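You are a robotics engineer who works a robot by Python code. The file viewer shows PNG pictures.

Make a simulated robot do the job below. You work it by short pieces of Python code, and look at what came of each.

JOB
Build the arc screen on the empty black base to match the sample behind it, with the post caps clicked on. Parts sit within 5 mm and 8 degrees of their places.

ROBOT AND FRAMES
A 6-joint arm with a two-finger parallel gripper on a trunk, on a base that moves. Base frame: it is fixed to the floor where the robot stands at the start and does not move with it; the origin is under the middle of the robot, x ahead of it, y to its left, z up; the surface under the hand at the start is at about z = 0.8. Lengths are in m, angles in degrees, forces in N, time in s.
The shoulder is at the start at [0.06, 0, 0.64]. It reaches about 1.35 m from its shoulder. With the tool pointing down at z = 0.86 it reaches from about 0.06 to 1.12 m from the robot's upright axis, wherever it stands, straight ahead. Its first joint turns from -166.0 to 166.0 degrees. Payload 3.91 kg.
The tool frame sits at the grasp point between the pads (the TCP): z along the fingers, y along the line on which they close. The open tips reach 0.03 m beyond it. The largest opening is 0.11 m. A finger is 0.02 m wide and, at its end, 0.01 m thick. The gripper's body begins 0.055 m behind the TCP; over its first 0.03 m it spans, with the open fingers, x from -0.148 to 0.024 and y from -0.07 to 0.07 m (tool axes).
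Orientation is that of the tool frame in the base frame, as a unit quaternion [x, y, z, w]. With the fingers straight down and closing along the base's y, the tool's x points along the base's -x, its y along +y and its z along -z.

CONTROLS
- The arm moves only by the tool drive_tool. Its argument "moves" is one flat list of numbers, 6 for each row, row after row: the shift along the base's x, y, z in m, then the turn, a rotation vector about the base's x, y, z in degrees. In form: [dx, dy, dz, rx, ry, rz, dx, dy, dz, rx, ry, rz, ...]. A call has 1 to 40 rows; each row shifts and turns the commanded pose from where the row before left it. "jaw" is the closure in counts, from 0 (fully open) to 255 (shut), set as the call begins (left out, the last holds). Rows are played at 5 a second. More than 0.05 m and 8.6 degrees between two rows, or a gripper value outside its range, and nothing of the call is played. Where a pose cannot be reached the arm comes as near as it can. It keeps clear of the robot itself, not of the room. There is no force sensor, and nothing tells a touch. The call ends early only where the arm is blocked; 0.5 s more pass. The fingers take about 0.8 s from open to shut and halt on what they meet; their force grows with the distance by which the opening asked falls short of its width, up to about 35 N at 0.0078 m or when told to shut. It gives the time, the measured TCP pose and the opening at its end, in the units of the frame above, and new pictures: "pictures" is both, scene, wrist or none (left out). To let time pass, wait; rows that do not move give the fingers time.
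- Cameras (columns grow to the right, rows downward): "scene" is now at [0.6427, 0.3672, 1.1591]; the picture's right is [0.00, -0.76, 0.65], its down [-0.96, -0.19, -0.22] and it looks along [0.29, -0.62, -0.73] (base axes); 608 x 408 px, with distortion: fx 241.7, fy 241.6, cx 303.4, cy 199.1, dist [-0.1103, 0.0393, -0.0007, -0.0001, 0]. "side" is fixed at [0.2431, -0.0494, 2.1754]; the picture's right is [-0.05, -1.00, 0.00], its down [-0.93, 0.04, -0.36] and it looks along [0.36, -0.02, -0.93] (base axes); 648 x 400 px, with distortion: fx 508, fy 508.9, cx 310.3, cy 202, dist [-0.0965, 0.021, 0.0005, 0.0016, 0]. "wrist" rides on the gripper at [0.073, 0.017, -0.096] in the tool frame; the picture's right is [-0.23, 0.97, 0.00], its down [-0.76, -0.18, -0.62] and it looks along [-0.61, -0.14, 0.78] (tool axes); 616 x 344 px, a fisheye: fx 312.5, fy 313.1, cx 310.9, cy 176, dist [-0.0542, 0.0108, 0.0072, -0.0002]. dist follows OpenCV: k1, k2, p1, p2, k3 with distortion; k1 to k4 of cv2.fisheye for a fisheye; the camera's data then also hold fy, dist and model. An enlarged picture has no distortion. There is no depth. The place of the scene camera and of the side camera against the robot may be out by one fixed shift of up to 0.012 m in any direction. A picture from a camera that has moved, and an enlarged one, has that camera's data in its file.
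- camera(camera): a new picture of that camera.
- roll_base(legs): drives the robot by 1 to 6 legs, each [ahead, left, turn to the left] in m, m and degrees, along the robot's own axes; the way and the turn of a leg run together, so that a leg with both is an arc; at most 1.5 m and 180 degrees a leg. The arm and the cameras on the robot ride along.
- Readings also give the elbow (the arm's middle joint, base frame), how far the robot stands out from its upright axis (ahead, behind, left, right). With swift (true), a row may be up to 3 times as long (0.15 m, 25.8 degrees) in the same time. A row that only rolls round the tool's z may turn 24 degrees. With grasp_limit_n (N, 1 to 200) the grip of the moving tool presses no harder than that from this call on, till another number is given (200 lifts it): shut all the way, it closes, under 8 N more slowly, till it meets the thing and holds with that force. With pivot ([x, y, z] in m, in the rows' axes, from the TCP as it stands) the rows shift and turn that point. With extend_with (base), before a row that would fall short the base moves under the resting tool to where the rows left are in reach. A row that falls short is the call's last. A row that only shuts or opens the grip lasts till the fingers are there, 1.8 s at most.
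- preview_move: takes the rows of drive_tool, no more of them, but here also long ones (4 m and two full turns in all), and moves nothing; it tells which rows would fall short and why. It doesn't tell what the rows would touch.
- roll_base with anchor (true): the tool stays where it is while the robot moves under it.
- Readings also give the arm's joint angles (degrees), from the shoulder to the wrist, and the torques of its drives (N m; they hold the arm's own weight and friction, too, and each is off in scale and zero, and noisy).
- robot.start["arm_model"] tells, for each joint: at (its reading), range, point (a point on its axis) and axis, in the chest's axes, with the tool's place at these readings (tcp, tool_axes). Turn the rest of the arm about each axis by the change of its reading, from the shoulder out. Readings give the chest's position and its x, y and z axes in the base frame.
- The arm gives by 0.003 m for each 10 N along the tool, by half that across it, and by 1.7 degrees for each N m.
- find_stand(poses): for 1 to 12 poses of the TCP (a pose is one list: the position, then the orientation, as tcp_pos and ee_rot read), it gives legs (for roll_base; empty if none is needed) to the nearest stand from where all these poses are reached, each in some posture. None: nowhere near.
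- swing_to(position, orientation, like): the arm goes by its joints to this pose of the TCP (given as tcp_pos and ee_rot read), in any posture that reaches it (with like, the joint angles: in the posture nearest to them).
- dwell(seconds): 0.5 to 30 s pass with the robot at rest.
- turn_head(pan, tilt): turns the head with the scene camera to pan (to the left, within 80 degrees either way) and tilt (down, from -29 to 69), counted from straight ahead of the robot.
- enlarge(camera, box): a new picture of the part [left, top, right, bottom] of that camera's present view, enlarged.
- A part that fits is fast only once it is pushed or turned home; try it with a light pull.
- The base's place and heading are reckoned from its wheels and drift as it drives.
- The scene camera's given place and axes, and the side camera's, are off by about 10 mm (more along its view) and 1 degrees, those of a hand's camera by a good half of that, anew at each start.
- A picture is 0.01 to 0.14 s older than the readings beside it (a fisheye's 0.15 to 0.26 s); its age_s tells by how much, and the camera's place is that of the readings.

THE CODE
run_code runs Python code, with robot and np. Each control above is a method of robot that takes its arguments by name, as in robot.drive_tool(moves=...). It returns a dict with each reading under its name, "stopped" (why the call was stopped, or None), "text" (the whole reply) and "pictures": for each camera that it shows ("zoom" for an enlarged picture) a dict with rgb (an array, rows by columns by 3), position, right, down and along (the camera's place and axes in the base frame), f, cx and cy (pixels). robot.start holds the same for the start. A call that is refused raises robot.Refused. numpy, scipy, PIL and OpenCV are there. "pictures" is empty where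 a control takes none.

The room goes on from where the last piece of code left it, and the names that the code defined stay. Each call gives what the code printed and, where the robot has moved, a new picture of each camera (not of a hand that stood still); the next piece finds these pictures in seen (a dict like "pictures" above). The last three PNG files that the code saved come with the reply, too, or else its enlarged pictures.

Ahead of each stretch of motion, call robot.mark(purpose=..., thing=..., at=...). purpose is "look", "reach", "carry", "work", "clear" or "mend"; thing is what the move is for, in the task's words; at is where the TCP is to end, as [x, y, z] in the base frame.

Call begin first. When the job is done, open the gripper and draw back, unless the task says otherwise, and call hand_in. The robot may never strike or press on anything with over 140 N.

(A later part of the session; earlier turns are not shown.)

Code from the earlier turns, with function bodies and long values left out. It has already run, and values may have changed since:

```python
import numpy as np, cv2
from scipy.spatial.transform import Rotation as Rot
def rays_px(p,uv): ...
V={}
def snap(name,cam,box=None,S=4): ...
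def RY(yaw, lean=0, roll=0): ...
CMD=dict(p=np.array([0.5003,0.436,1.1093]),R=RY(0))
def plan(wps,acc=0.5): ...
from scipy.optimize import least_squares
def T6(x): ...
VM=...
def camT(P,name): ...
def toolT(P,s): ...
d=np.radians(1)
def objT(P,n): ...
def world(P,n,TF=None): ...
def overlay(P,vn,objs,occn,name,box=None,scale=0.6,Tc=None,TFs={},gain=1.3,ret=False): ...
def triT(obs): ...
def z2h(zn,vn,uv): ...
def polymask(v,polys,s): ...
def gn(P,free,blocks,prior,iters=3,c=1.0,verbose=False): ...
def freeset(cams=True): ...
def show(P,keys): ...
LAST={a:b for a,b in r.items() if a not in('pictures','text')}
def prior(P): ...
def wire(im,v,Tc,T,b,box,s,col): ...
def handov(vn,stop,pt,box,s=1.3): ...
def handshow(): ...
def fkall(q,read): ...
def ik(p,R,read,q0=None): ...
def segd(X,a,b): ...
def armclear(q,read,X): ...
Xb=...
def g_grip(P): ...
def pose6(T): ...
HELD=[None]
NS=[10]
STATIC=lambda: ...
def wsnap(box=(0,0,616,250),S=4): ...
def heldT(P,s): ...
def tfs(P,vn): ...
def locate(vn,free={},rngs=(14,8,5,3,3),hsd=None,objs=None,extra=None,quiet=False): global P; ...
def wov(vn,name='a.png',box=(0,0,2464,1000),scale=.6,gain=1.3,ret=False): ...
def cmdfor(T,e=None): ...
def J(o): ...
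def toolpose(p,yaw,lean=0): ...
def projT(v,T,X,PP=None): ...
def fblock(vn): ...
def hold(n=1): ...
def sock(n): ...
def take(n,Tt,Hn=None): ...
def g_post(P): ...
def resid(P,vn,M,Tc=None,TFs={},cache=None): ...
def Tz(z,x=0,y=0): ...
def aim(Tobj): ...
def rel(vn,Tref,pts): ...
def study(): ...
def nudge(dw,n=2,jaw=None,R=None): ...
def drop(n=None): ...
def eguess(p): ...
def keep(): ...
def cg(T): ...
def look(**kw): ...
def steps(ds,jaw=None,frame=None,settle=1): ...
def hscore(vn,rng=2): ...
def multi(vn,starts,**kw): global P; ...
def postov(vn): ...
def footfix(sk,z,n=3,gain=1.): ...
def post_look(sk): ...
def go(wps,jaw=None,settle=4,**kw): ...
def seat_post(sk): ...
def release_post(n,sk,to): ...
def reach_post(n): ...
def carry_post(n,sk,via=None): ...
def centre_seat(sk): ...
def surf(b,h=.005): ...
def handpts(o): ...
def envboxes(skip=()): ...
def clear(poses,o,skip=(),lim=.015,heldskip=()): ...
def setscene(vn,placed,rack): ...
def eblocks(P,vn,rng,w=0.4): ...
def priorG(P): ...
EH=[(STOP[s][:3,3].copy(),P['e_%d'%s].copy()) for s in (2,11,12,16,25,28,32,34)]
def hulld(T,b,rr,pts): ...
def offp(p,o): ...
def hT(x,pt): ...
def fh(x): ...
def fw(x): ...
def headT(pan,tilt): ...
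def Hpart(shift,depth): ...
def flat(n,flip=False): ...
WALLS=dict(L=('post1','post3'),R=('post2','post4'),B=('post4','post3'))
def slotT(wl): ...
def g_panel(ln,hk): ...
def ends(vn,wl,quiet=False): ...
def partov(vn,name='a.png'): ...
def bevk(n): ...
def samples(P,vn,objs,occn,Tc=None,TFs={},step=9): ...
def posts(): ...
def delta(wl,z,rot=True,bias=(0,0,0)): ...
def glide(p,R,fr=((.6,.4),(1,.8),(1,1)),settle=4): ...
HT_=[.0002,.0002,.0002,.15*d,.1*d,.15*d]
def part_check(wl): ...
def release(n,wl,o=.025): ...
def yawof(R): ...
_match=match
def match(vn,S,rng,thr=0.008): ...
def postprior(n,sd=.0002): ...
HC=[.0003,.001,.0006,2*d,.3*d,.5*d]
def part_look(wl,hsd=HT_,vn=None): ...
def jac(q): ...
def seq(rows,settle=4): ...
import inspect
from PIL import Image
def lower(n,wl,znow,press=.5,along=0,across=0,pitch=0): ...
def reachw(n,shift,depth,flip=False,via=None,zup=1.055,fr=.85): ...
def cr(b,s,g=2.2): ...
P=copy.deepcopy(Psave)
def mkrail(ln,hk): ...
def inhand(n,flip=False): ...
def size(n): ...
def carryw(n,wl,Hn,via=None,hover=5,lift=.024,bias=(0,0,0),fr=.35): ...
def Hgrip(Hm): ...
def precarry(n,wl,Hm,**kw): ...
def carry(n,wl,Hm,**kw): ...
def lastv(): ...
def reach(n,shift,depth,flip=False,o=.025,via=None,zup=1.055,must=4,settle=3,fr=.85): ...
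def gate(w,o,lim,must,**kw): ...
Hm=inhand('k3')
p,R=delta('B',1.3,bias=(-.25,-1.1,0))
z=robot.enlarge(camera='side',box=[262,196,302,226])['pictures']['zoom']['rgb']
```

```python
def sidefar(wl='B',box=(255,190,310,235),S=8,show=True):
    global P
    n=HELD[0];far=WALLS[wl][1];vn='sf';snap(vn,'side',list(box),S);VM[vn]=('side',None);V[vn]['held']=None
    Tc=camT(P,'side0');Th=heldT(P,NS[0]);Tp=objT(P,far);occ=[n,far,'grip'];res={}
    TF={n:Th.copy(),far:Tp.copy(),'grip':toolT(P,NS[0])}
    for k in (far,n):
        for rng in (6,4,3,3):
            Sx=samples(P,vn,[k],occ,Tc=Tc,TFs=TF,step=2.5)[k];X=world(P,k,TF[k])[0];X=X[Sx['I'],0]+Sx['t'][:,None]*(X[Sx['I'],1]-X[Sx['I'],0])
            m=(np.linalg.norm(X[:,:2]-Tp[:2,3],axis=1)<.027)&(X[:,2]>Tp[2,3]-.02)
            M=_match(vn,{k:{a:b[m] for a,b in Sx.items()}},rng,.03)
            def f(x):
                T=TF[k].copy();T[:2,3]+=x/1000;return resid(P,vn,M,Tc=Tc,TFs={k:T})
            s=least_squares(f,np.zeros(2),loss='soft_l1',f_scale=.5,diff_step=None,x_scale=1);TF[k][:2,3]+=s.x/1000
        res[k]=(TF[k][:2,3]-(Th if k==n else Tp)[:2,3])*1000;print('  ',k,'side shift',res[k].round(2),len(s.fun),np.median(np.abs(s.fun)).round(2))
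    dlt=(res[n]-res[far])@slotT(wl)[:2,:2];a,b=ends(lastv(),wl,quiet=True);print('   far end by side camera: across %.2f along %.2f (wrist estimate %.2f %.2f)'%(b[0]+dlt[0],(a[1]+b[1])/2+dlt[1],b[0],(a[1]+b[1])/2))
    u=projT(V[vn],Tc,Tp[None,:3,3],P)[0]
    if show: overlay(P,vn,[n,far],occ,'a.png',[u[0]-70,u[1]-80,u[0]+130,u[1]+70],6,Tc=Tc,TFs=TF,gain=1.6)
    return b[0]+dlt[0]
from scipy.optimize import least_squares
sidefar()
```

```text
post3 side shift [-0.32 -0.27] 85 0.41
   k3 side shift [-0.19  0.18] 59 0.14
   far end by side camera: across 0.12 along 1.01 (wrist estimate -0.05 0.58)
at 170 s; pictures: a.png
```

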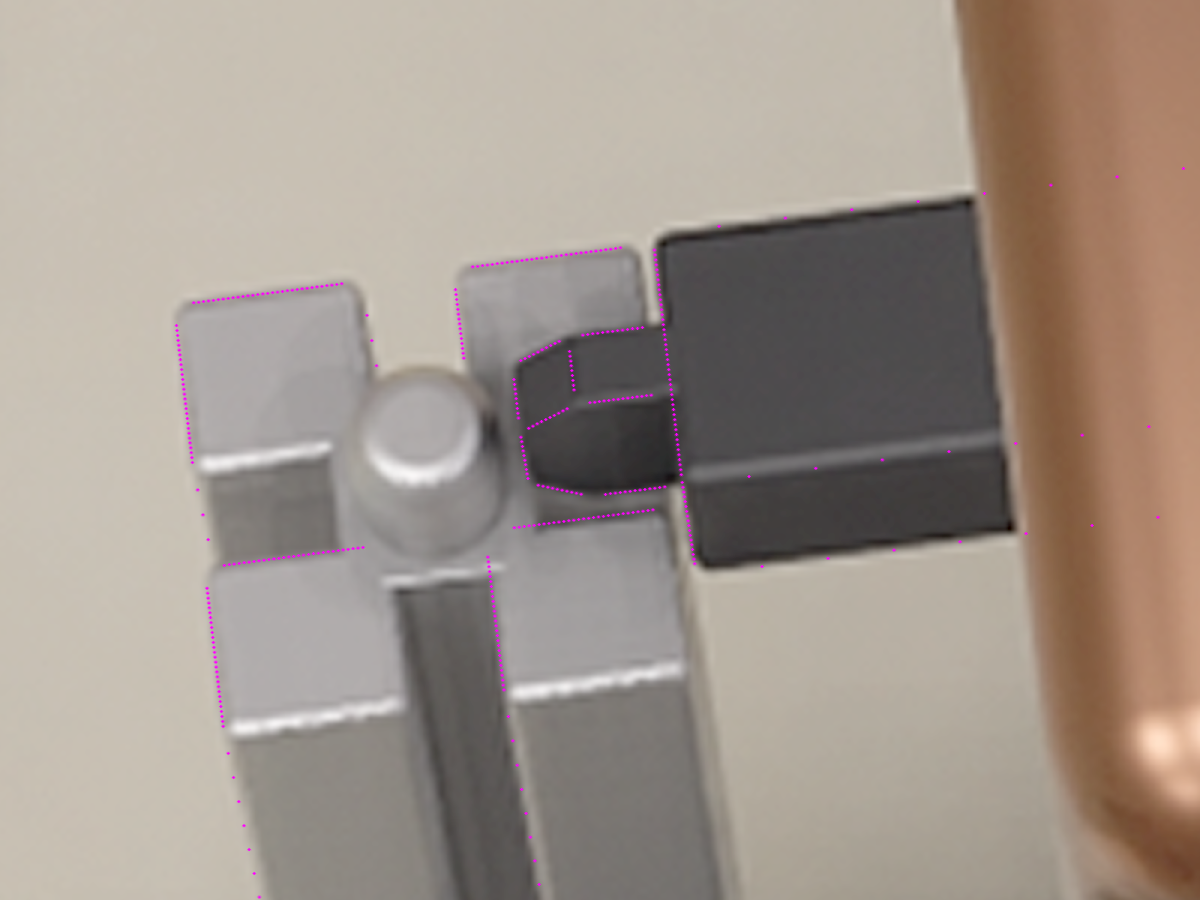

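```python
r=seq([(0,0,-2.5,0,0,0),(0,0,-1.3,0,0,0)],settle=3)
a,b=part_look('B',hsd=HT_)
im1=np.array(Image.open('a.png'))[:,:800];sidefar();im2=np.array(Image.open('a.png').resize((900,675)));Image.fromarray(np.hstack([im1[:675],im2])).save('a.png')
```

```text
t 170.7 tcp [0.6757, -0.1436, 1.0207] err mm [-2.7 -4.2  0.4] deg [ 0.13 -0.05 -0.07] open 0.0129 stopped None 
   q [13.1, 3.2, 0.0, 91.7, 0.1, 84.9, -107.6] tq [0.02, -25.82, 2.37, -27.57, 0.17, 0.19, -0.05]
w68 n 1122 med 0.49 {'base': '50/0.5', 'sbase': '106/0.8', 'prack': '224/0.3', 'nrack': '30/0.7', 'cap3': '24/0.3', 'cap4': '24/0.8', 'g1': '26/0.7', 'g3': '25/1.5', 'k1': '24/0.4', 'k2': '16/1.6', 'y1': '103/0.5', 'y2': '97/0.4', 'y3': '159/0.5', 'k3': '111/0.3', 'post1': '57/0.3', 'post2': '46/0.7'}
  tool err mm [-0.51 -2.02  0.4 ] deg [ 0.2  -0.04 -0.05] sd [0.11 0.08 0.09 0.02 0.02 0.01]
  held in tool [-54.96  -0.09  19.54] d [-0.21  0.17 -0.12] [0.01 0.21 0.25] sd [0.07 0.07 0.18 0.14 0.1  0.05]
  held in world [ 673.75  -86.61 1001.26] [4.73 0.15 0.13]
  ENDS across near -1.19 far -0.73 | along -0.67 | z near -3.52 far -3.03 yaw,pitch,roll [-0.15  0.15  0.13]
  near post edges (right+/down+ in picture, mm): [('y', 23, 8, -0.06), ('y', 34, 6, -0.04)]
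   post3 side shift [-0.47 -0.28] 86 0.42
   k3 side shift [-0.32  0.21] 55 0.22
   far end by side camera: across -0.55 along -0.18 (wrist estimate -0.73 -0.67)
at 171 s; pictures: scene, wrist, side, a.png
```

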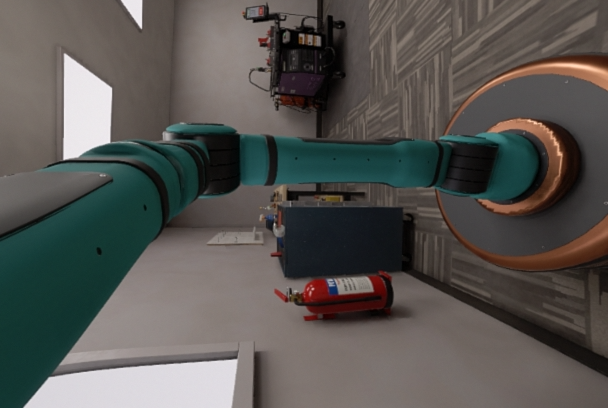

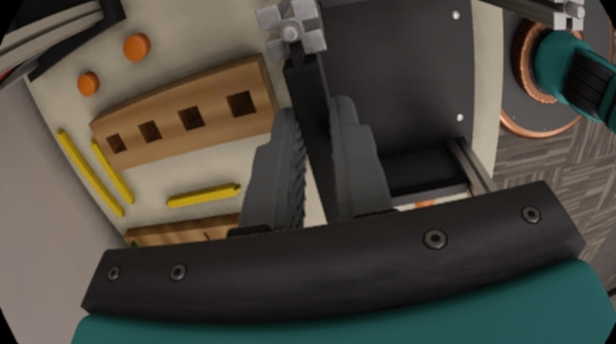

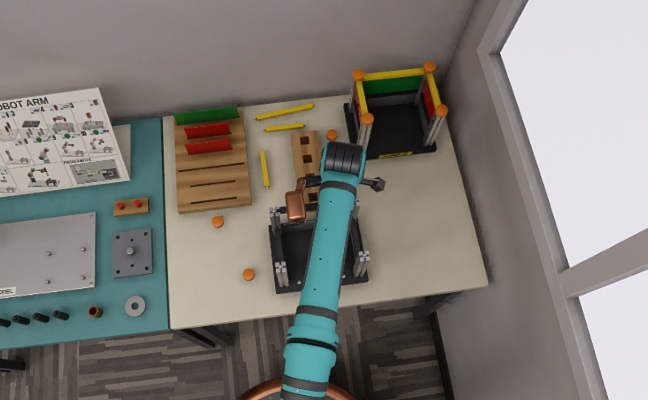

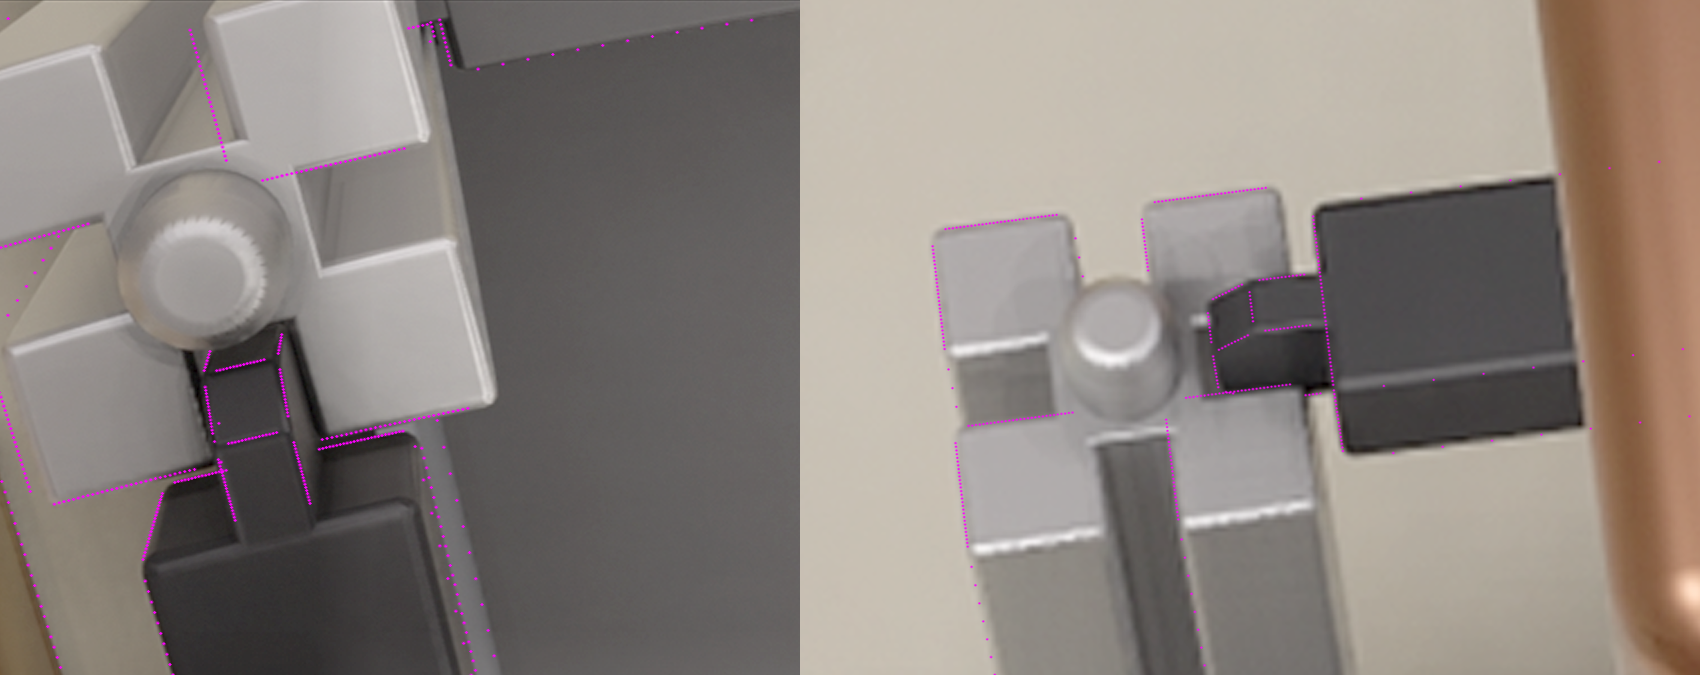

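```python
a,b=lower('k3','B',(a[2]+b[2])/2,press=.8,across=.8,along=.2)
```

```text
clear {'rail-post4': (10.4, 1.0), 'body-post4': (8.4, 1.0), 'fing-g3': (5.0, 1.0)}
t 173.0 tcp [0.6769, -0.1422, 0.9163] err mm [-2.3 -3.   2.6] deg [-0.03 -0.06 -0.07] open 0.0129 stopped None 
   q [13.0, 4.3, 0.0, 101.5, 0.0, 73.9, -107.5] tq [-0.29, -26.67, 1.81, -25.97, 0.25, 0.16, 0.0]
w69 n 598 med 0.51 {'base': '27/1.5', 'sbase': '80/0.3', 'prack': '109/0.3', 'cap3': '26/0.8', 'cap4': '24/0.6', 'k2': '74/0.6', 'y2': '47/0.4', 'y3': '135/0.6', 'post2': '22/1.2', 'post4': '54/0.9'}
  tool err mm [ 0.18 -2.09  1.36] deg [ 0.5   0.06 -0.09] sd [0.04 0.03 0.05 0.02 0.01 0.01]
  held in tool [-54.96  -0.09  19.54] d [-0.21  0.17 -0.12] [0.01 0.21 0.25] sd [0.2  0.2  0.2  0.15 0.1  0.15]
  held in world [675.22 -86.31 895.99] [4.69 0.46 0.21]
  ENDS across near 0.21 far 0.80 | along -0.41 | z near -109.28 far -107.82 yaw,pitch,roll [-0.18  0.46  0.21]
   aim z -109.3
at 173 s; pictures: scene, wrist, side, a.png
```

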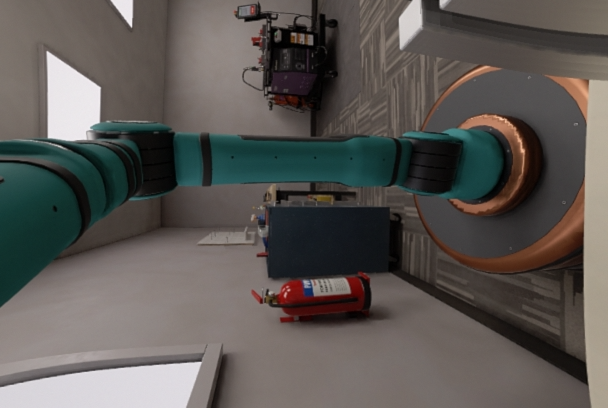

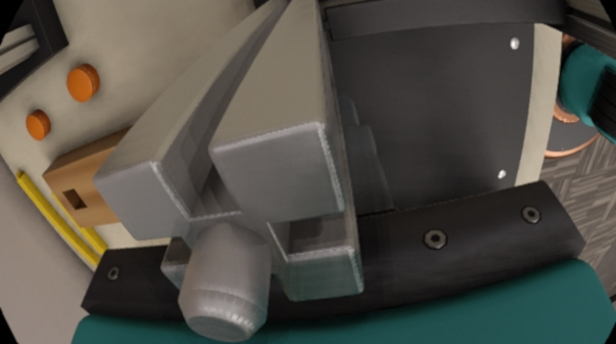

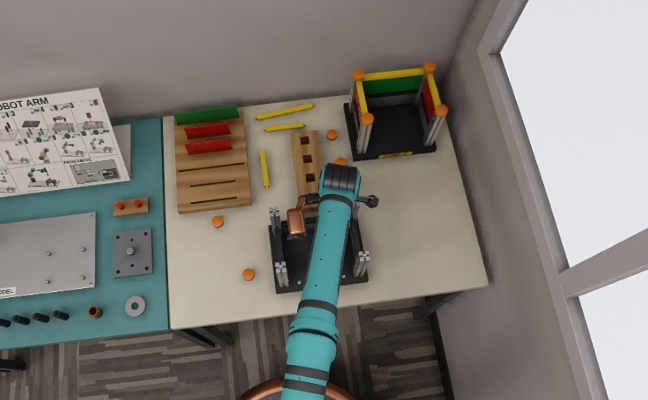

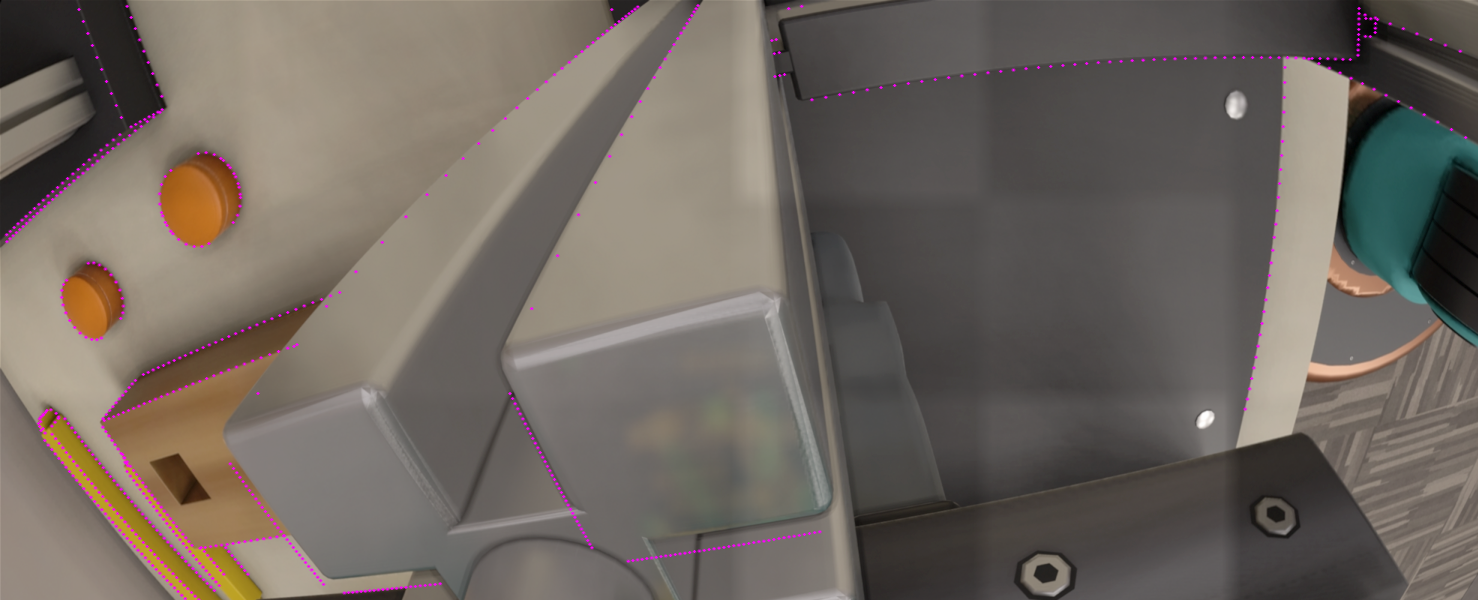

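```python
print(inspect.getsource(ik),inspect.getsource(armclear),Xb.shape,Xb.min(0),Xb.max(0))
for n,s,dp,fl in [('r1',.025,.0125,0),('r2',.025,.0125,0),('gr',.055,.0125,0),('y1',.025,.0105,0),('y2',.025,.0105,0),('y3',.054,.0105,0)]:
    G=flat(n,fl)@np.linalg.inv(Hpart(s,dp));c=cg(G);q=ik(c['p'],c['R'],LAST)
    print(n,np.round(c['p']*1000),round(yawof(c['R']),1),np.round(q,0) if q is not None else None,armclear(q,LAST,Xb))
```

```text
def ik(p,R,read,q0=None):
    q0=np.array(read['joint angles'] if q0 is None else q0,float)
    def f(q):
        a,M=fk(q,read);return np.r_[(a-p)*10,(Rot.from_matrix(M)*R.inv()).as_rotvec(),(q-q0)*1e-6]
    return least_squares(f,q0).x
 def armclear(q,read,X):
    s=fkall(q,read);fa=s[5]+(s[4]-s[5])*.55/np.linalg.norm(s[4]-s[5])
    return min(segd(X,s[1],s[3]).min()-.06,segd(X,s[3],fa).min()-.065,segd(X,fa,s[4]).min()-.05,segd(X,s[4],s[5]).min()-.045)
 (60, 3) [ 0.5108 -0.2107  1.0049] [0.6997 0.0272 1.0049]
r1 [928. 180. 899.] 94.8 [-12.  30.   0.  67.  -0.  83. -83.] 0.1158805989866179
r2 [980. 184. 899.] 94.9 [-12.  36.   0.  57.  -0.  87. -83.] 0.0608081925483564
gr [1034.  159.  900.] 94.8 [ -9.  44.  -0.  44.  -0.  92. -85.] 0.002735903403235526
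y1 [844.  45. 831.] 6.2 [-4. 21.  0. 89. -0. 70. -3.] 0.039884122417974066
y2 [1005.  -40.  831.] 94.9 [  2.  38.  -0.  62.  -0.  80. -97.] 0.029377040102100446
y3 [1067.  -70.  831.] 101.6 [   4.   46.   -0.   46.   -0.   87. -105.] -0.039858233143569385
at 173 s; pictures: none, as the robot has not moved
```

```python
def shifted(read,dx,dy):
    r=dict(read);r['chest position']=list(np.array(read['chest position'])+[dx,dy,0]);return r
def wallpts(wl,z):
    A,B=[objT(P,n)[:3,3] for n in WALLS[wl]];return np.array([np.r_[(A+(B-A)*t)[:2],z] for t in np.linspace(0,1,15)])
def buildpts(zB=.99,caps=False):
    X=[wallpts('L',.99),wallpts('R',.99),wallpts('B',zB)]
    for n in ['post1','post2','post3','post4']:
        c=objT(P,n)[:3,3];r_=.016 if caps else .012
        X.append(np.array([c+[r_*np.cos(a),r_*np.sin(a),.013 if caps else 0] for a in np.arange(8)*np.pi/4]+[c+[0,0,.01]]))
    return np.vstack(X)
# table front edge from the side camera
vs=V['side0'];Tc=camT(P,'side0')
def sideray(u,z):
    S=vs['S'];dd=rays_px(vs,np.array([[(u[0]+.5)*S-.5,(u[1]+.5)*S-.5]]))[0];dd=Tc[:3,:3]@dd;return Tc[:3,3]+dd*(z-Tc[2,3])/dd[2]
e1,e2=sideray((170,329),.798),sideray((487,286),.798);print(e1.round(3),e2.round(3))
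Xe=np.array([e2+(e1-e2)*t for t in np.linspace(0,1.6,80)])
poses={}
for n,s,dp in [('gr',.055,.0125),('y1',.025,.0105),('y2',.025,.0105),('y3',.054,.0105)]:
    G=flat(n)@np.linalg.inv(Hpart(s,dp));poses[n]=(G[:3,3],Rot.from_matrix(G[:3,:3]))
for n in['cap1','cap2','cap3','cap4']: poses[n]=(np.r_[P['o_'+n][:2],.831],RY(5))
XB=buildpts(caps=True)
for dx in(.05,.08,.11,.14):
    for dy in(0,.08,.15,.22):
        rd=shifted(LAST,dx,dy);o={};te=9
        for n,(p,R) in poses.items():
            q=ik(p,R,rd);o[n]=round(armclear(q,rd,XB)*1000);s=fkall(q,rd);te=min(te,segd(Xe,s[1],s[3]).min()-.07)
        print(dx,dy,o,'edge',round(te*1000))
z=robot.enlarge(camera='side',box=[130,280,470,400])['pictures']['zoom']['rgb'];Image.fromarray(np.clip(z*1.8,0,255).astype(np.uint8)).resize((z.shape[1]*2,z.shape[0]*2),Image.BICUBIC).save('a.png')
```

```text
[0.419 0.31  0.798] [ 0.491 -0.549  0.798]
0.05 0 {'gr': 26, 'y1': 47, 'y2': 49, 'y3': -14, 'cap1': 104, 'cap2': 41, 'cap3': 52, 'cap4': 75} edge 64
0.05 0.08 {'gr': 66, 'y1': 50, 'y2': 48, 'y3': -26, 'cap1': 110, 'cap2': 44, 'cap3': 57, 'cap4': 60} edge 55
0.05 0.15 {'gr': 103, 'y1': 54, 'y2': 56, 'y3': -12, 'cap1': 114, 'cap2': 46, 'cap3': 61, 'cap4': 51} edge 44
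0.05 0.22 {'gr': 140, 'y1': 59, 'y2': 53, 'y3': 11, 'cap1': 117, 'cap2': 46, 'cap3': 59, 'cap4': 43} edge 29
0.08 0 {'gr': 33, 'y1': 49, 'y2': 52, 'y3': -4, 'cap1': 103, 'cap2': 41, 'cap3': 56, 'cap4': 82} edge 62
0.08 0.08 {'gr': 70, 'y1': 52, 'y2': 53, 'y3': -13, 'cap1': 110, 'cap2': 44, 'cap3': 60, 'cap4': 63} edge 54
0.08 0.15 {'gr': 108, 'y1': 56, 'y2': 64, 'y3': 2, 'cap1': 114, 'cap2': 46, 'cap3': 65, 'cap4': 57} edge 44
0.08 0.22 {'gr': 147, 'y1': 61, 'y2': 65, 'y3': 28, 'cap1': 117, 'cap2': 46, 'cap3': 65, 'cap4': 57} edge 31
0.11 0 {'gr': 36, 'y1': 52, 'y2': 53, 'y3': 1, 'cap1': 103, 'cap2': 40, 'cap3': 59, 'cap4': 81} edge 57
0.11 0.08 {'gr': 72, 'y1': 54, 'y2': 55, 'y3': -5, 'cap1': 110, 'cap2': 44, 'cap3': 64, 'cap4': 62} edge 49
0.11 0.15 {'gr': 110, 'y1': 59, 'y2': 69, 'y3': 12, 'cap1': 114, 'cap2': 46, 'cap3': 69, 'cap4': 60} edge 39
0.11 0.22 {'gr': 151, 'y1': 64, 'y2': 76, 'y3': 40, 'cap1': 117, 'cap2': 46, 'cap3': 70, 'cap4': 65} edge 27
0.14 0 {'gr': 36, 'y1': 53, 'y2': 51, 'y3': 3, 'cap1': 102, 'cap2': 40, 'cap3': 62, 'cap4': 76} edge 47
0.14 0.08 {'gr': 71, 'y1': 56, 'y2': 54, 'y3': -1, 'cap1': 109, 'cap2': 44, 'cap3': 67, 'cap4': 59} edge 39
0.14 0.15 {'gr': 111, 'y1': 61, 'y2': 71, 'y3': 19, 'cap1': 114, 'cap2': 46, 'cap3': 72, 'cap4': 60} edge 31
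0.14 0.22 {'gr': 153, 'y1': 66, 'y2': 86, 'y3': 50, 'cap1': 117, 'cap2': 46, 'cap3': 75, 'cap4': 70} edge 20
at 173 s; pictures: a.png
```

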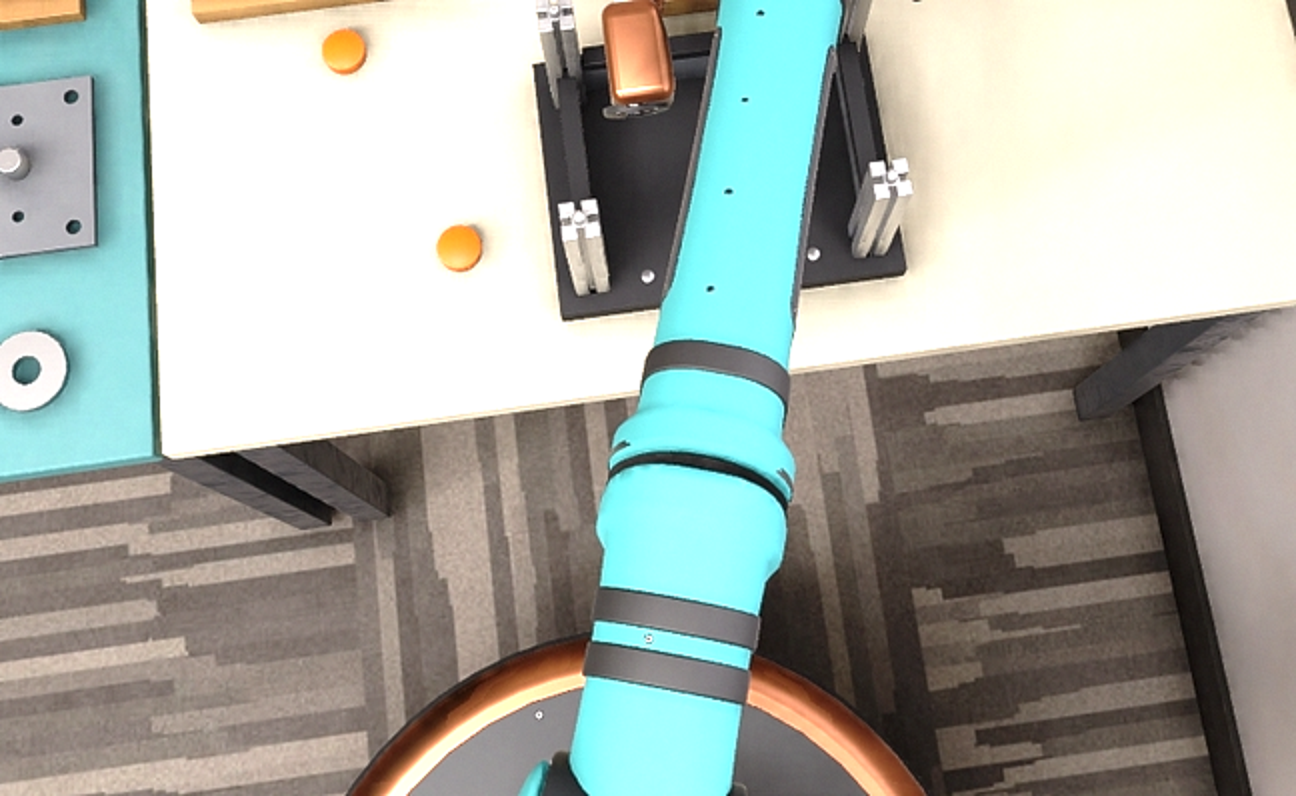

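```python
print(sideray((130+385/3.812,280+517/3.812),0).round(3),sideray((130+330/3.812,280+524/3.812),0).round(3),sideray((130+1080/3.812,280+420/3.812),0).round(3))
XS={'gr':buildpts(.895),'y1':buildpts(.975),'y2':buildpts(.975),'y3':buildpts(.975)}
for dx in(0,.05,.08,.11):
    for dy in(-.14,-.10,-.06,.18,.22,.26):
        rd=shifted(LAST,dx,dy);o={};te=9
        for n,(p,R) in poses.items():
            q=ik(p,R,rd);o[n]=round(armclear(q,rd,XS.get(n,XB))*1000);s=fkall(q,rd);te=min(te,segd(Xe,s[1],s[3]).min()-.07)
        print(dx,dy,o,'edge',round(te*1000))
```

```text
[0.172 0.266 0.   ] [0.167 0.324 0.   ] [ 0.232 -0.47   0.   ]
0 -0.14 {'gr': -60, 'y1': 46, 'y2': 68, 'y3': 18, 'cap1': 91, 'cap2': 36, 'cap3': 42, 'cap4': 48} edge 38
0 -0.1 {'gr': -45, 'y1': 47, 'y2': 63, 'y3': 17, 'cap1': 96, 'cap2': 38, 'cap3': 42, 'cap4': 51} edge 52
0 -0.06 {'gr': -20, 'y1': 48, 'y2': 54, 'y3': -3, 'cap1': 99, 'cap2': 40, 'cap3': 43, 'cap4': 54} edge 57
0 0.18 {'gr': 108, 'y1': 62, 'y2': 37, 'y3': -22, 'cap1': 116, 'cap2': 46, 'cap3': 51, 'cap4': 20} edge 17
0 0.22 {'gr': 128, 'y1': 66, 'y2': 36, 'y3': -24, 'cap1': 117, 'cap2': 46, 'cap3': 49, 'cap4': 14} edge 2
0 0.26 {'gr': 147, 'y1': 68, 'y2': 37, 'y3': -17, 'cap1': 118, 'cap2': 46, 'cap3': 45, 'cap4': 12} edge -20
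0.05 -0.14 {'gr': -9, 'y1': 53, 'y2': 90, 'y3': 39, 'cap1': 91, 'cap2': 35, 'cap3': 48, 'cap4': 63} edge 65
0.05 -0.1 {'gr': 0, 'y1': 53, 'y2': 81, 'y3': 39, 'cap1': 95, 'cap2': 37, 'cap3': 49, 'cap4': 65} edge 70
0.05 -0.06 {'gr': 13, 'y1': 54, 'y2': 70, 'y3': 20, 'cap1': 99, 'cap2': 39, 'cap3': 50, 'cap4': 69} edge 68
0.05 0.18 {'gr': 128, 'y1': 68, 'y2': 61, 'y3': 7, 'cap1': 116, 'cap2': 46, 'cap3': 61, 'cap4': 48} edge 38
0.05 0.22 {'gr': 149, 'y1': 71, 'y2': 61, 'y3': 19, 'cap1': 117, 'cap2': 46, 'cap3': 59, 'cap4': 43} edge 29
0.05 0.26 {'gr': 168, 'y1': 74, 'y2': 62, 'y3': 23, 'cap1': 118, 'cap2': 46, 'cap3': 57, 'cap4': 39} edge 18
0.08 -0.14 {'gr': 9, 'y1': 56, 'y2': 97, 'y3': 45, 'cap1': 90, 'cap2': 34, 'cap3': 51, 'cap4': 70} edge 67
0.08 -0.1 {'gr': 13, 'y1': 56, 'y2': 85, 'y3': 46, 'cap1': 94, 'cap2': 36, 'cap3': 52, 'cap4': 73} edge 68
0.08 -0.06 {'gr': 22, 'y1': 56, 'y2': 74, 'y3': 27, 'cap1': 98, 'cap2': 38, 'cap3': 53, 'cap4': 76} edge 67
0.08 0.18 {'gr': 133, 'y1': 71, 'y2': 74, 'y3': 22, 'cap1': 116, 'cap2': 46, 'cap3': 67, 'cap4': 56} edge 39
0.08 0.22 {'gr': 155, 'y1': 74, 'y2': 74, 'y3': 36, 'cap1': 117, 'cap2': 46, 'cap3': 65, 'cap4': 57} edge 31
0.08 0.26 {'gr': 177, 'y1': 77, 'y2': 75, 'y3': 44, 'cap1': 118, 'cap2': 46, 'cap3': 63, 'cap4': 51} edge 22
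0.11 -0.14 {'gr': 20, 'y1': 59, 'y2': 96, 'y3': 48, 'cap1': 89, 'cap2': 33, 'cap3': 54, 'cap4': 77} edge 63
0.11 -0.1 {'gr': 22, 'y1': 58, 'y2': 86, 'y3': 50, 'cap1': 93, 'cap2': 35, 'cap3': 55, 'cap4': 79} edge 63
0.11 -0.06 {'gr': 27, 'y1': 59, 'y2': 74, 'y3': 32, 'cap1': 97, 'cap2': 37, 'cap3': 56, 'cap4': 83} edge 61
0.11 0.18 {'gr': 135, 'y1': 73, 'y2': 85, 'y3': 33, 'cap1': 116, 'cap2': 46, 'cap3': 71, 'cap4': 61} edge 34
0.11 0.22 {'gr': 158, 'y1': 76, 'y2': 85, 'y3': 49, 'cap1': 117, 'cap2': 46, 'cap3': 70, 'cap4': 65} edge 27
0.11 0.26 {'gr': 181, 'y1': 79, 'y2': 87, 'y3': 62, 'cap1': 118, 'cap2': 46, 'cap3': 68, 'cap4': 62} edge 20
at 173 s; pictures: none, as the robot has not moved
```

```python
print(sideray((230,344),0).round(3),sideray((216,346),0).round(3),sideray((414,316),0).round(3))
release('k3','B',o=.028)
G,w=reachw('r1',.025,.0125,fr=.7);print(len(plan(w)),clear(plan(w),.025,lim=.025,skip=('r1',)))
```

```text
[0.453 0.269 0.   ] [0.447 0.327 0.   ] [ 0.53  -0.507  0.   ]
t 173.6 tcp [0.6767, -0.1417, 0.916] err mm [-2.5 -2.5  2.3] deg [-0.03 -0.06 -0.07] open 0.0279 stopped None 
   q [13.0, 4.2, 0.0, 101.5, 0.0, 73.9, -107.5] tq [1.04, -27.15, 1.86, -27.61, 0.21, 0.16, -0.11]
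19 {'head-post3': (23.5, 0.0), 'wcam-post4': (19.8, 0.0), 'rail-post4': (10.4, 0.0), 'body-post4': (8.4, 0.0), 'wbrk-post4': (20.6, 0.0), 'fing-post4': (19.3, 0.0), 'fing-g3': (10.7, 0.0), 'fing-k3': (5.5, 0.0), 'fing-r2': (22.8, 1.0)}
at 174 s; pictures: scene, wrist, side
```

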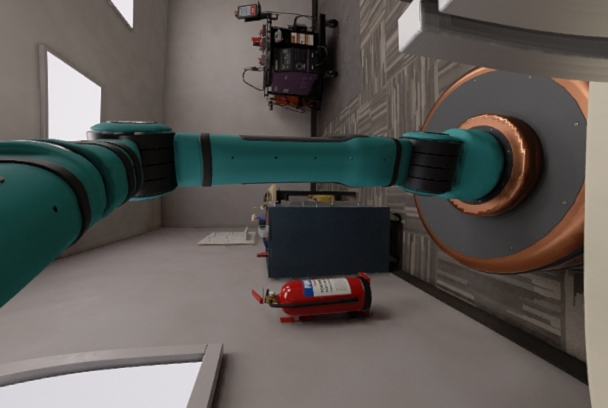

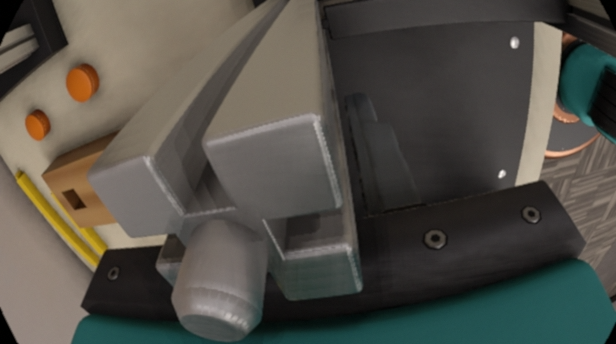

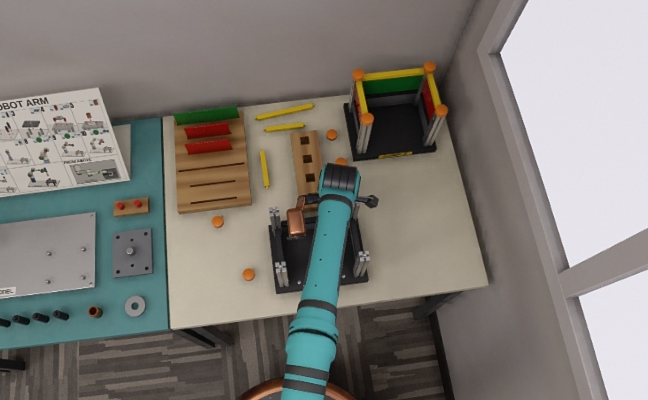

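```python
Hm=reach('r1',.025,.0125,o=.026,fr=.7)
precarry('r1','L',Hm,fr=.35)
```

```text
clear {'rail-post4': (10.4, 0.0), 'body-post4': (8.4, 0.0), 'fing-g3': (11.2, 0.0), 'fing-k3': (6.0, 0.0)}
t 178.8 tcp [0.9255, 0.1774, 0.9006] err mm [-2.5 -2.3  1.1] deg [0.06 0.02 0.11] open 0.0259 stopped None 
   q [-11.6, 29.2, 0.0, 68.2, 0.0, 82.2, -83.3] tq [0.33, -50.2, 2.03, -27.7, 0.31, 0.09, -0.1]
w70 n 237 med 0.27 {'nrack': '39/0.3', 'cap1': '26/0.2', 'r1': '60/0.5', 'r2': '50/0.4', 'gr': '62/0.1'}
  tool err mm [-1.7   0.33 -0.57] deg [0.05 0.1  0.01] sd [0.1  0.09 0.08 0.08 0.04 0.03]
o_r1 [924.55 205.53 882.23] [ 4.76  0.   -0.39]
   part in tool [-25.53  -0.38  16.68] yaw -0.08
22 {'held-post1': (1.7, 1.0), 'held-post3': (2.4, 1.0)}
at 179 s; pictures: scene, wrist, side, a.png
```

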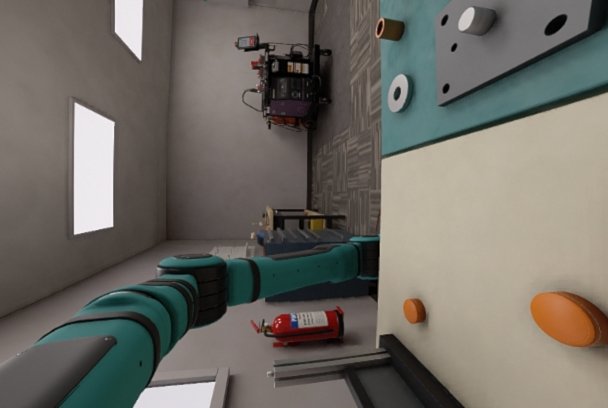

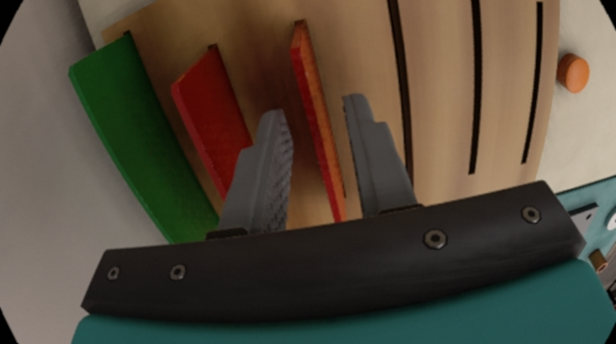

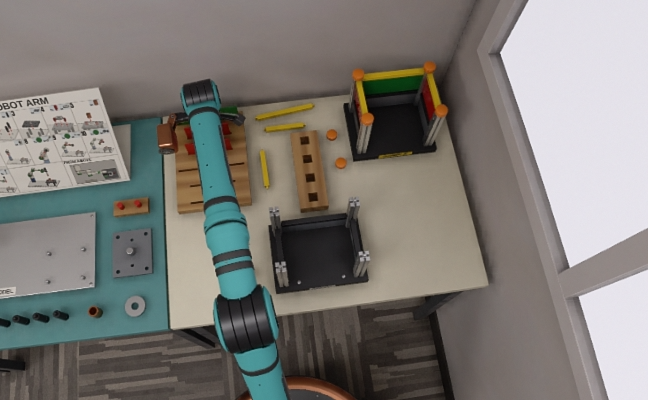

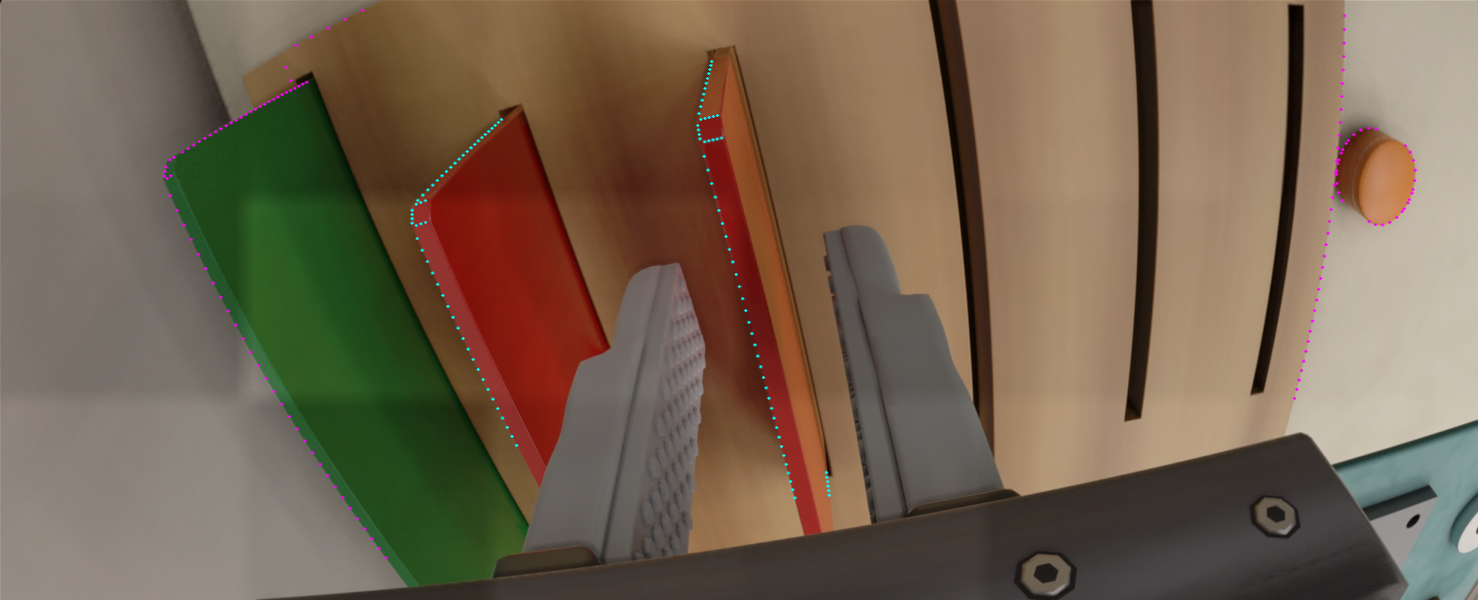

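```python
a,b=carry('r1','L',Hm,hover=5,fr=.35)
```

```text
t 179.3 tcp [0.9256, 0.1772, 0.901] err mm [-2.4 -2.5  1.5] deg [0.06 0.02 0.11] open 0.0028 stopped None 
   q [-11.5, 29.2, 0.0, 68.2, 0.0, 82.4, -83.4] tq [0.14, -49.6, 2.25, -28.02, 0.23, 0.0, -0.08]
   clear {'held-post1': (1.7, 1.0), 'held-post3': (2.4, 1.0)}
t 185.2 tcp [0.5687, 0.0038, 1.0938] err mm [-1.8 -2.8  1.3] deg [ 0.1   0.17 -0.08] open 0.0028 stopped None 
   q [-0.4, -8.2, 0.0, 96.0, 0.0, 92.2, -4.6] tq [0.94, -14.51, 2.04, -27.91, 0.19, -0.21, -0.15]
w71 n 1031 med 0.32 {'base': '81/0.4', 'sbase': '51/0.2', 'prack': '25/0.1', 'nrack': '149/0.4', 'cap1': '24/0.3', 'cap2': '15/0.6', 'cap3': '8/0.0', 'g2': '37/0.3', 'g3': '30/0.8', 'k1': '1/0.4', 'k2': '135/0.3', 'k3': '99/0.3', 'r1': '109/0.1', 'post2': '163/0.7', 'post4': '104/0.5'}
  tool err mm [-0.04 -0.74  0.57] deg [ 0.14  0.14 -0.02] sd [0.12 0.18 0.1  0.03 0.02 0.02]
  held in tool [-26.7   -0.33  16.64] d [0.03 1.17 0.04] [ 0.05 -0.04  0.11] sd [0.13 0.11 0.39 0.12 0.05 0.13]
  held in world [ 597.05    7.89 1076.4 ] [-84.9   -0.04   0.01]
  ENDS across near -0.05 far -0.33 | along 0.58 | z near 5.30 far 5.22 yaw,pitch,roll [ 0.13 -0.04  0.01]
  near post edges (right+/down+ in picture, mm): [('y', 0, 6, 0.4), ('x', 3, 5, 0.21), ('y', 11, 5, 0.37), ('x', 14, 6, 0.16), ('x', 21, 4, 0.33), ('y', 22, 4, -0.22), ('y', 33, 5, 0.29), ('x', 36, 4, 0.24)]
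at 185 s; pictures: scene, wrist, side, a.png
```

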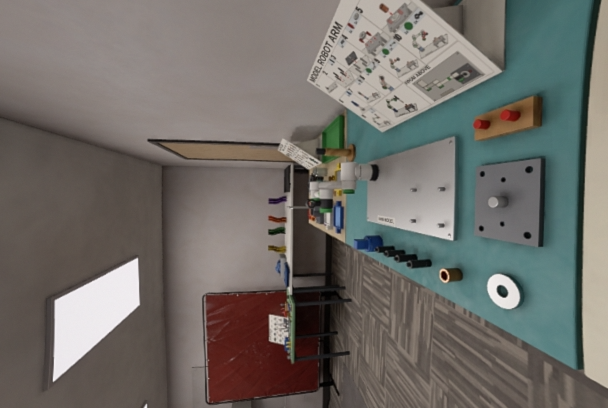

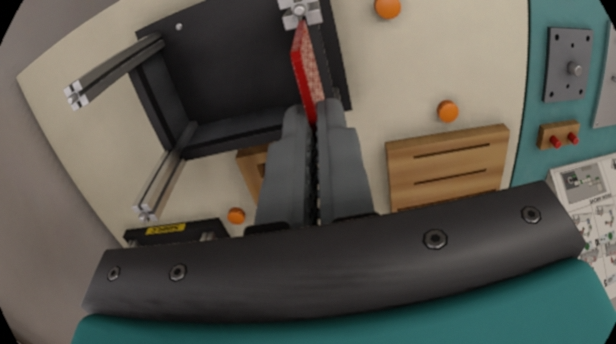

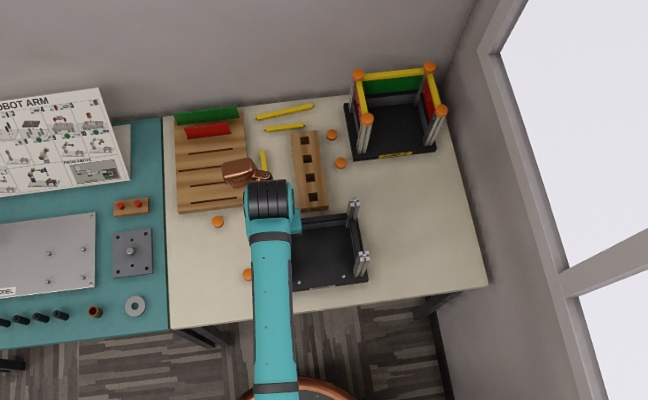

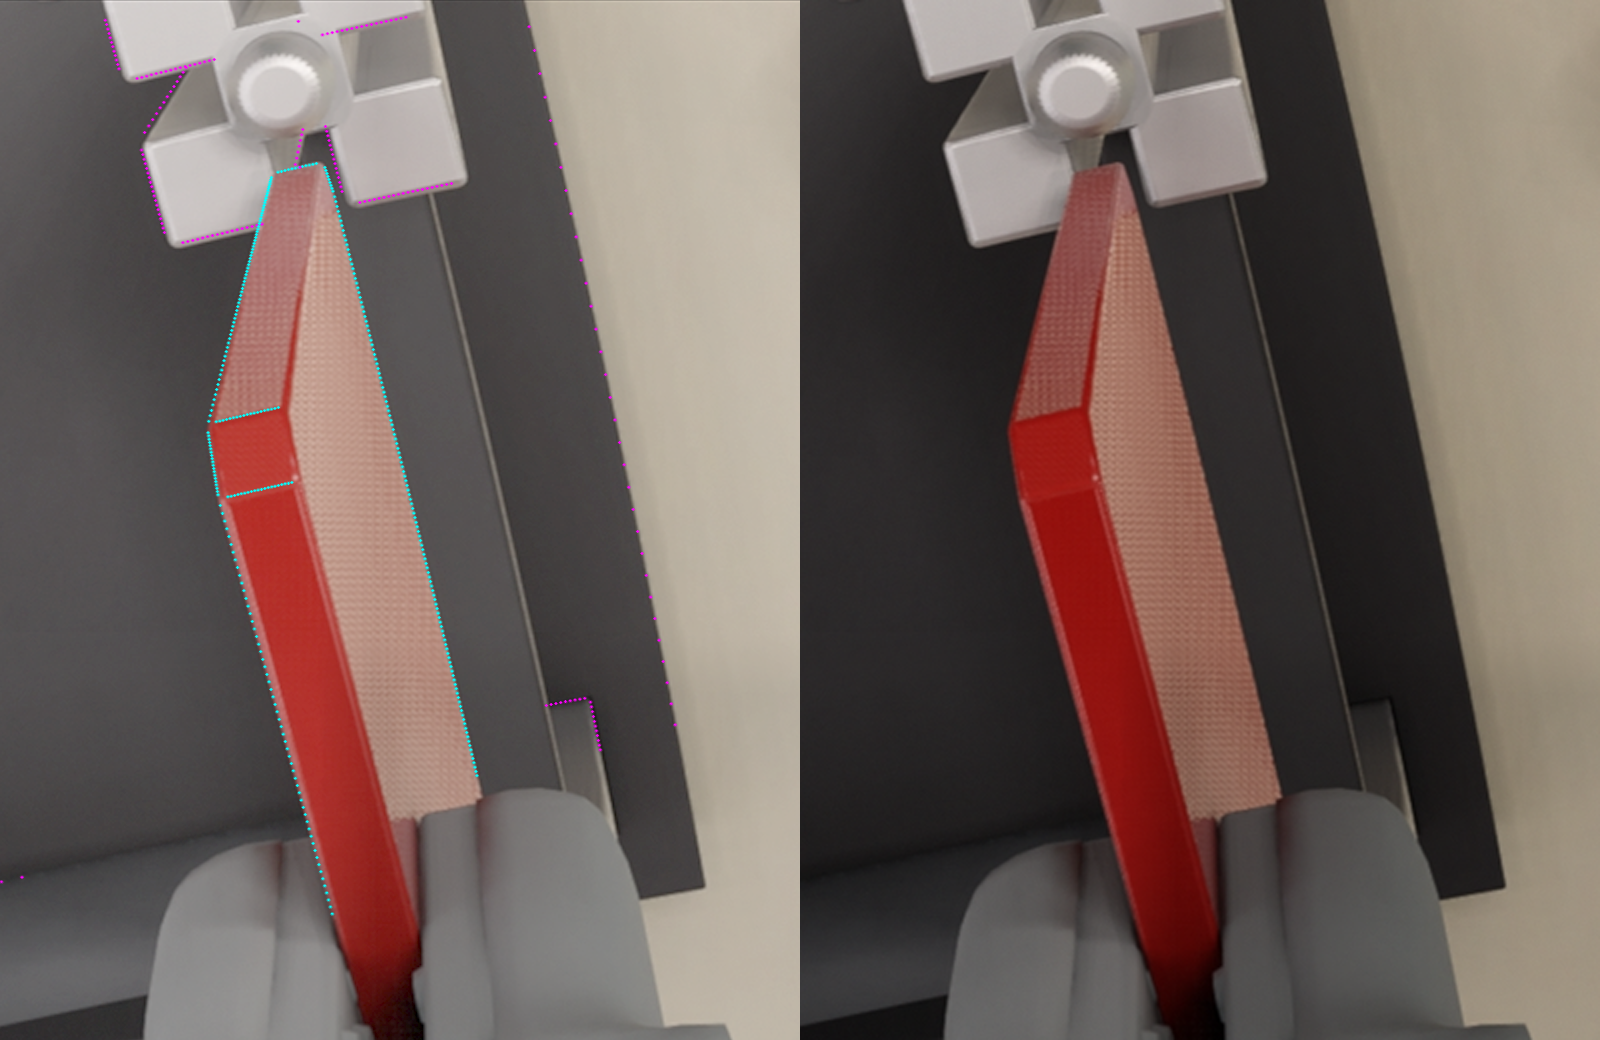

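```python
keep()
r=seq([(0,0,-4,0,0,0),(0,0,-2.7,0,0,0),(0,0,-1.3,0,0,0)],settle=3)
a,b=part_look('L',hsd=HC)
```

```text
t 186.5 tcp [0.5689, 0.0034, 1.0844] err mm [-1.6 -3.2 -0.1] deg [ 0.1   0.17 -0.08] open 0.0028 stopped None 
   q [-0.4, -8.3, 0.0, 97.0, 0.0, 91.3, -4.6] tq [0.47, -14.1, 2.14, -27.72, 0.15, -0.13, 0.02]
w72 n 1027 med 0.34 {'base': '79/0.5', 'sbase': '49/0.3', 'prack': '25/0.1', 'nrack': '144/0.4', 'cap1': '24/0.3', 'cap2': '16/0.6', 'cap3': '3/0.1', 'g2': '37/0.3', 'g3': '30/0.8', 'k2': '137/0.3', 'k3': '92/0.3', 'r1': '108/0.1', 'post2': '169/0.6', 'post4': '114/0.4'}
  tool err mm [ 0.24 -0.93 -0.05] deg [ 0.16  0.15 -0.03] sd [0.12 0.18 0.1  0.03 0.02 0.02]
  held in tool [-26.71  -0.32  16.64] d [0.02 1.17 0.04] [ 0.03 -0.05  0.12] sd [0.13 0.15 0.57 0.13 0.05 0.12]
  held in world [ 597.34    7.72 1067.78] [-84.9   -0.06   0.01]
  ENDS across near 0.14 far -0.14 | along 0.83 | z near -3.30 far -3.43 yaw,pitch,roll [ 0.13 -0.06  0.01]
  near post edges (right+/down+ in picture, mm): [('y', 0, 6, 0.39), ('x', 3, 4, 0.54), ('y', 11, 5, 0.35), ('x', 14, 6, 0.17), ('x', 21, 4, 0.33), ('y', 22, 5, -0.23), ('y', 33, 5, 0.28), ('x', 36, 5, 0.25)]
at 187 s; pictures: scene, wrist, side, a.png
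```

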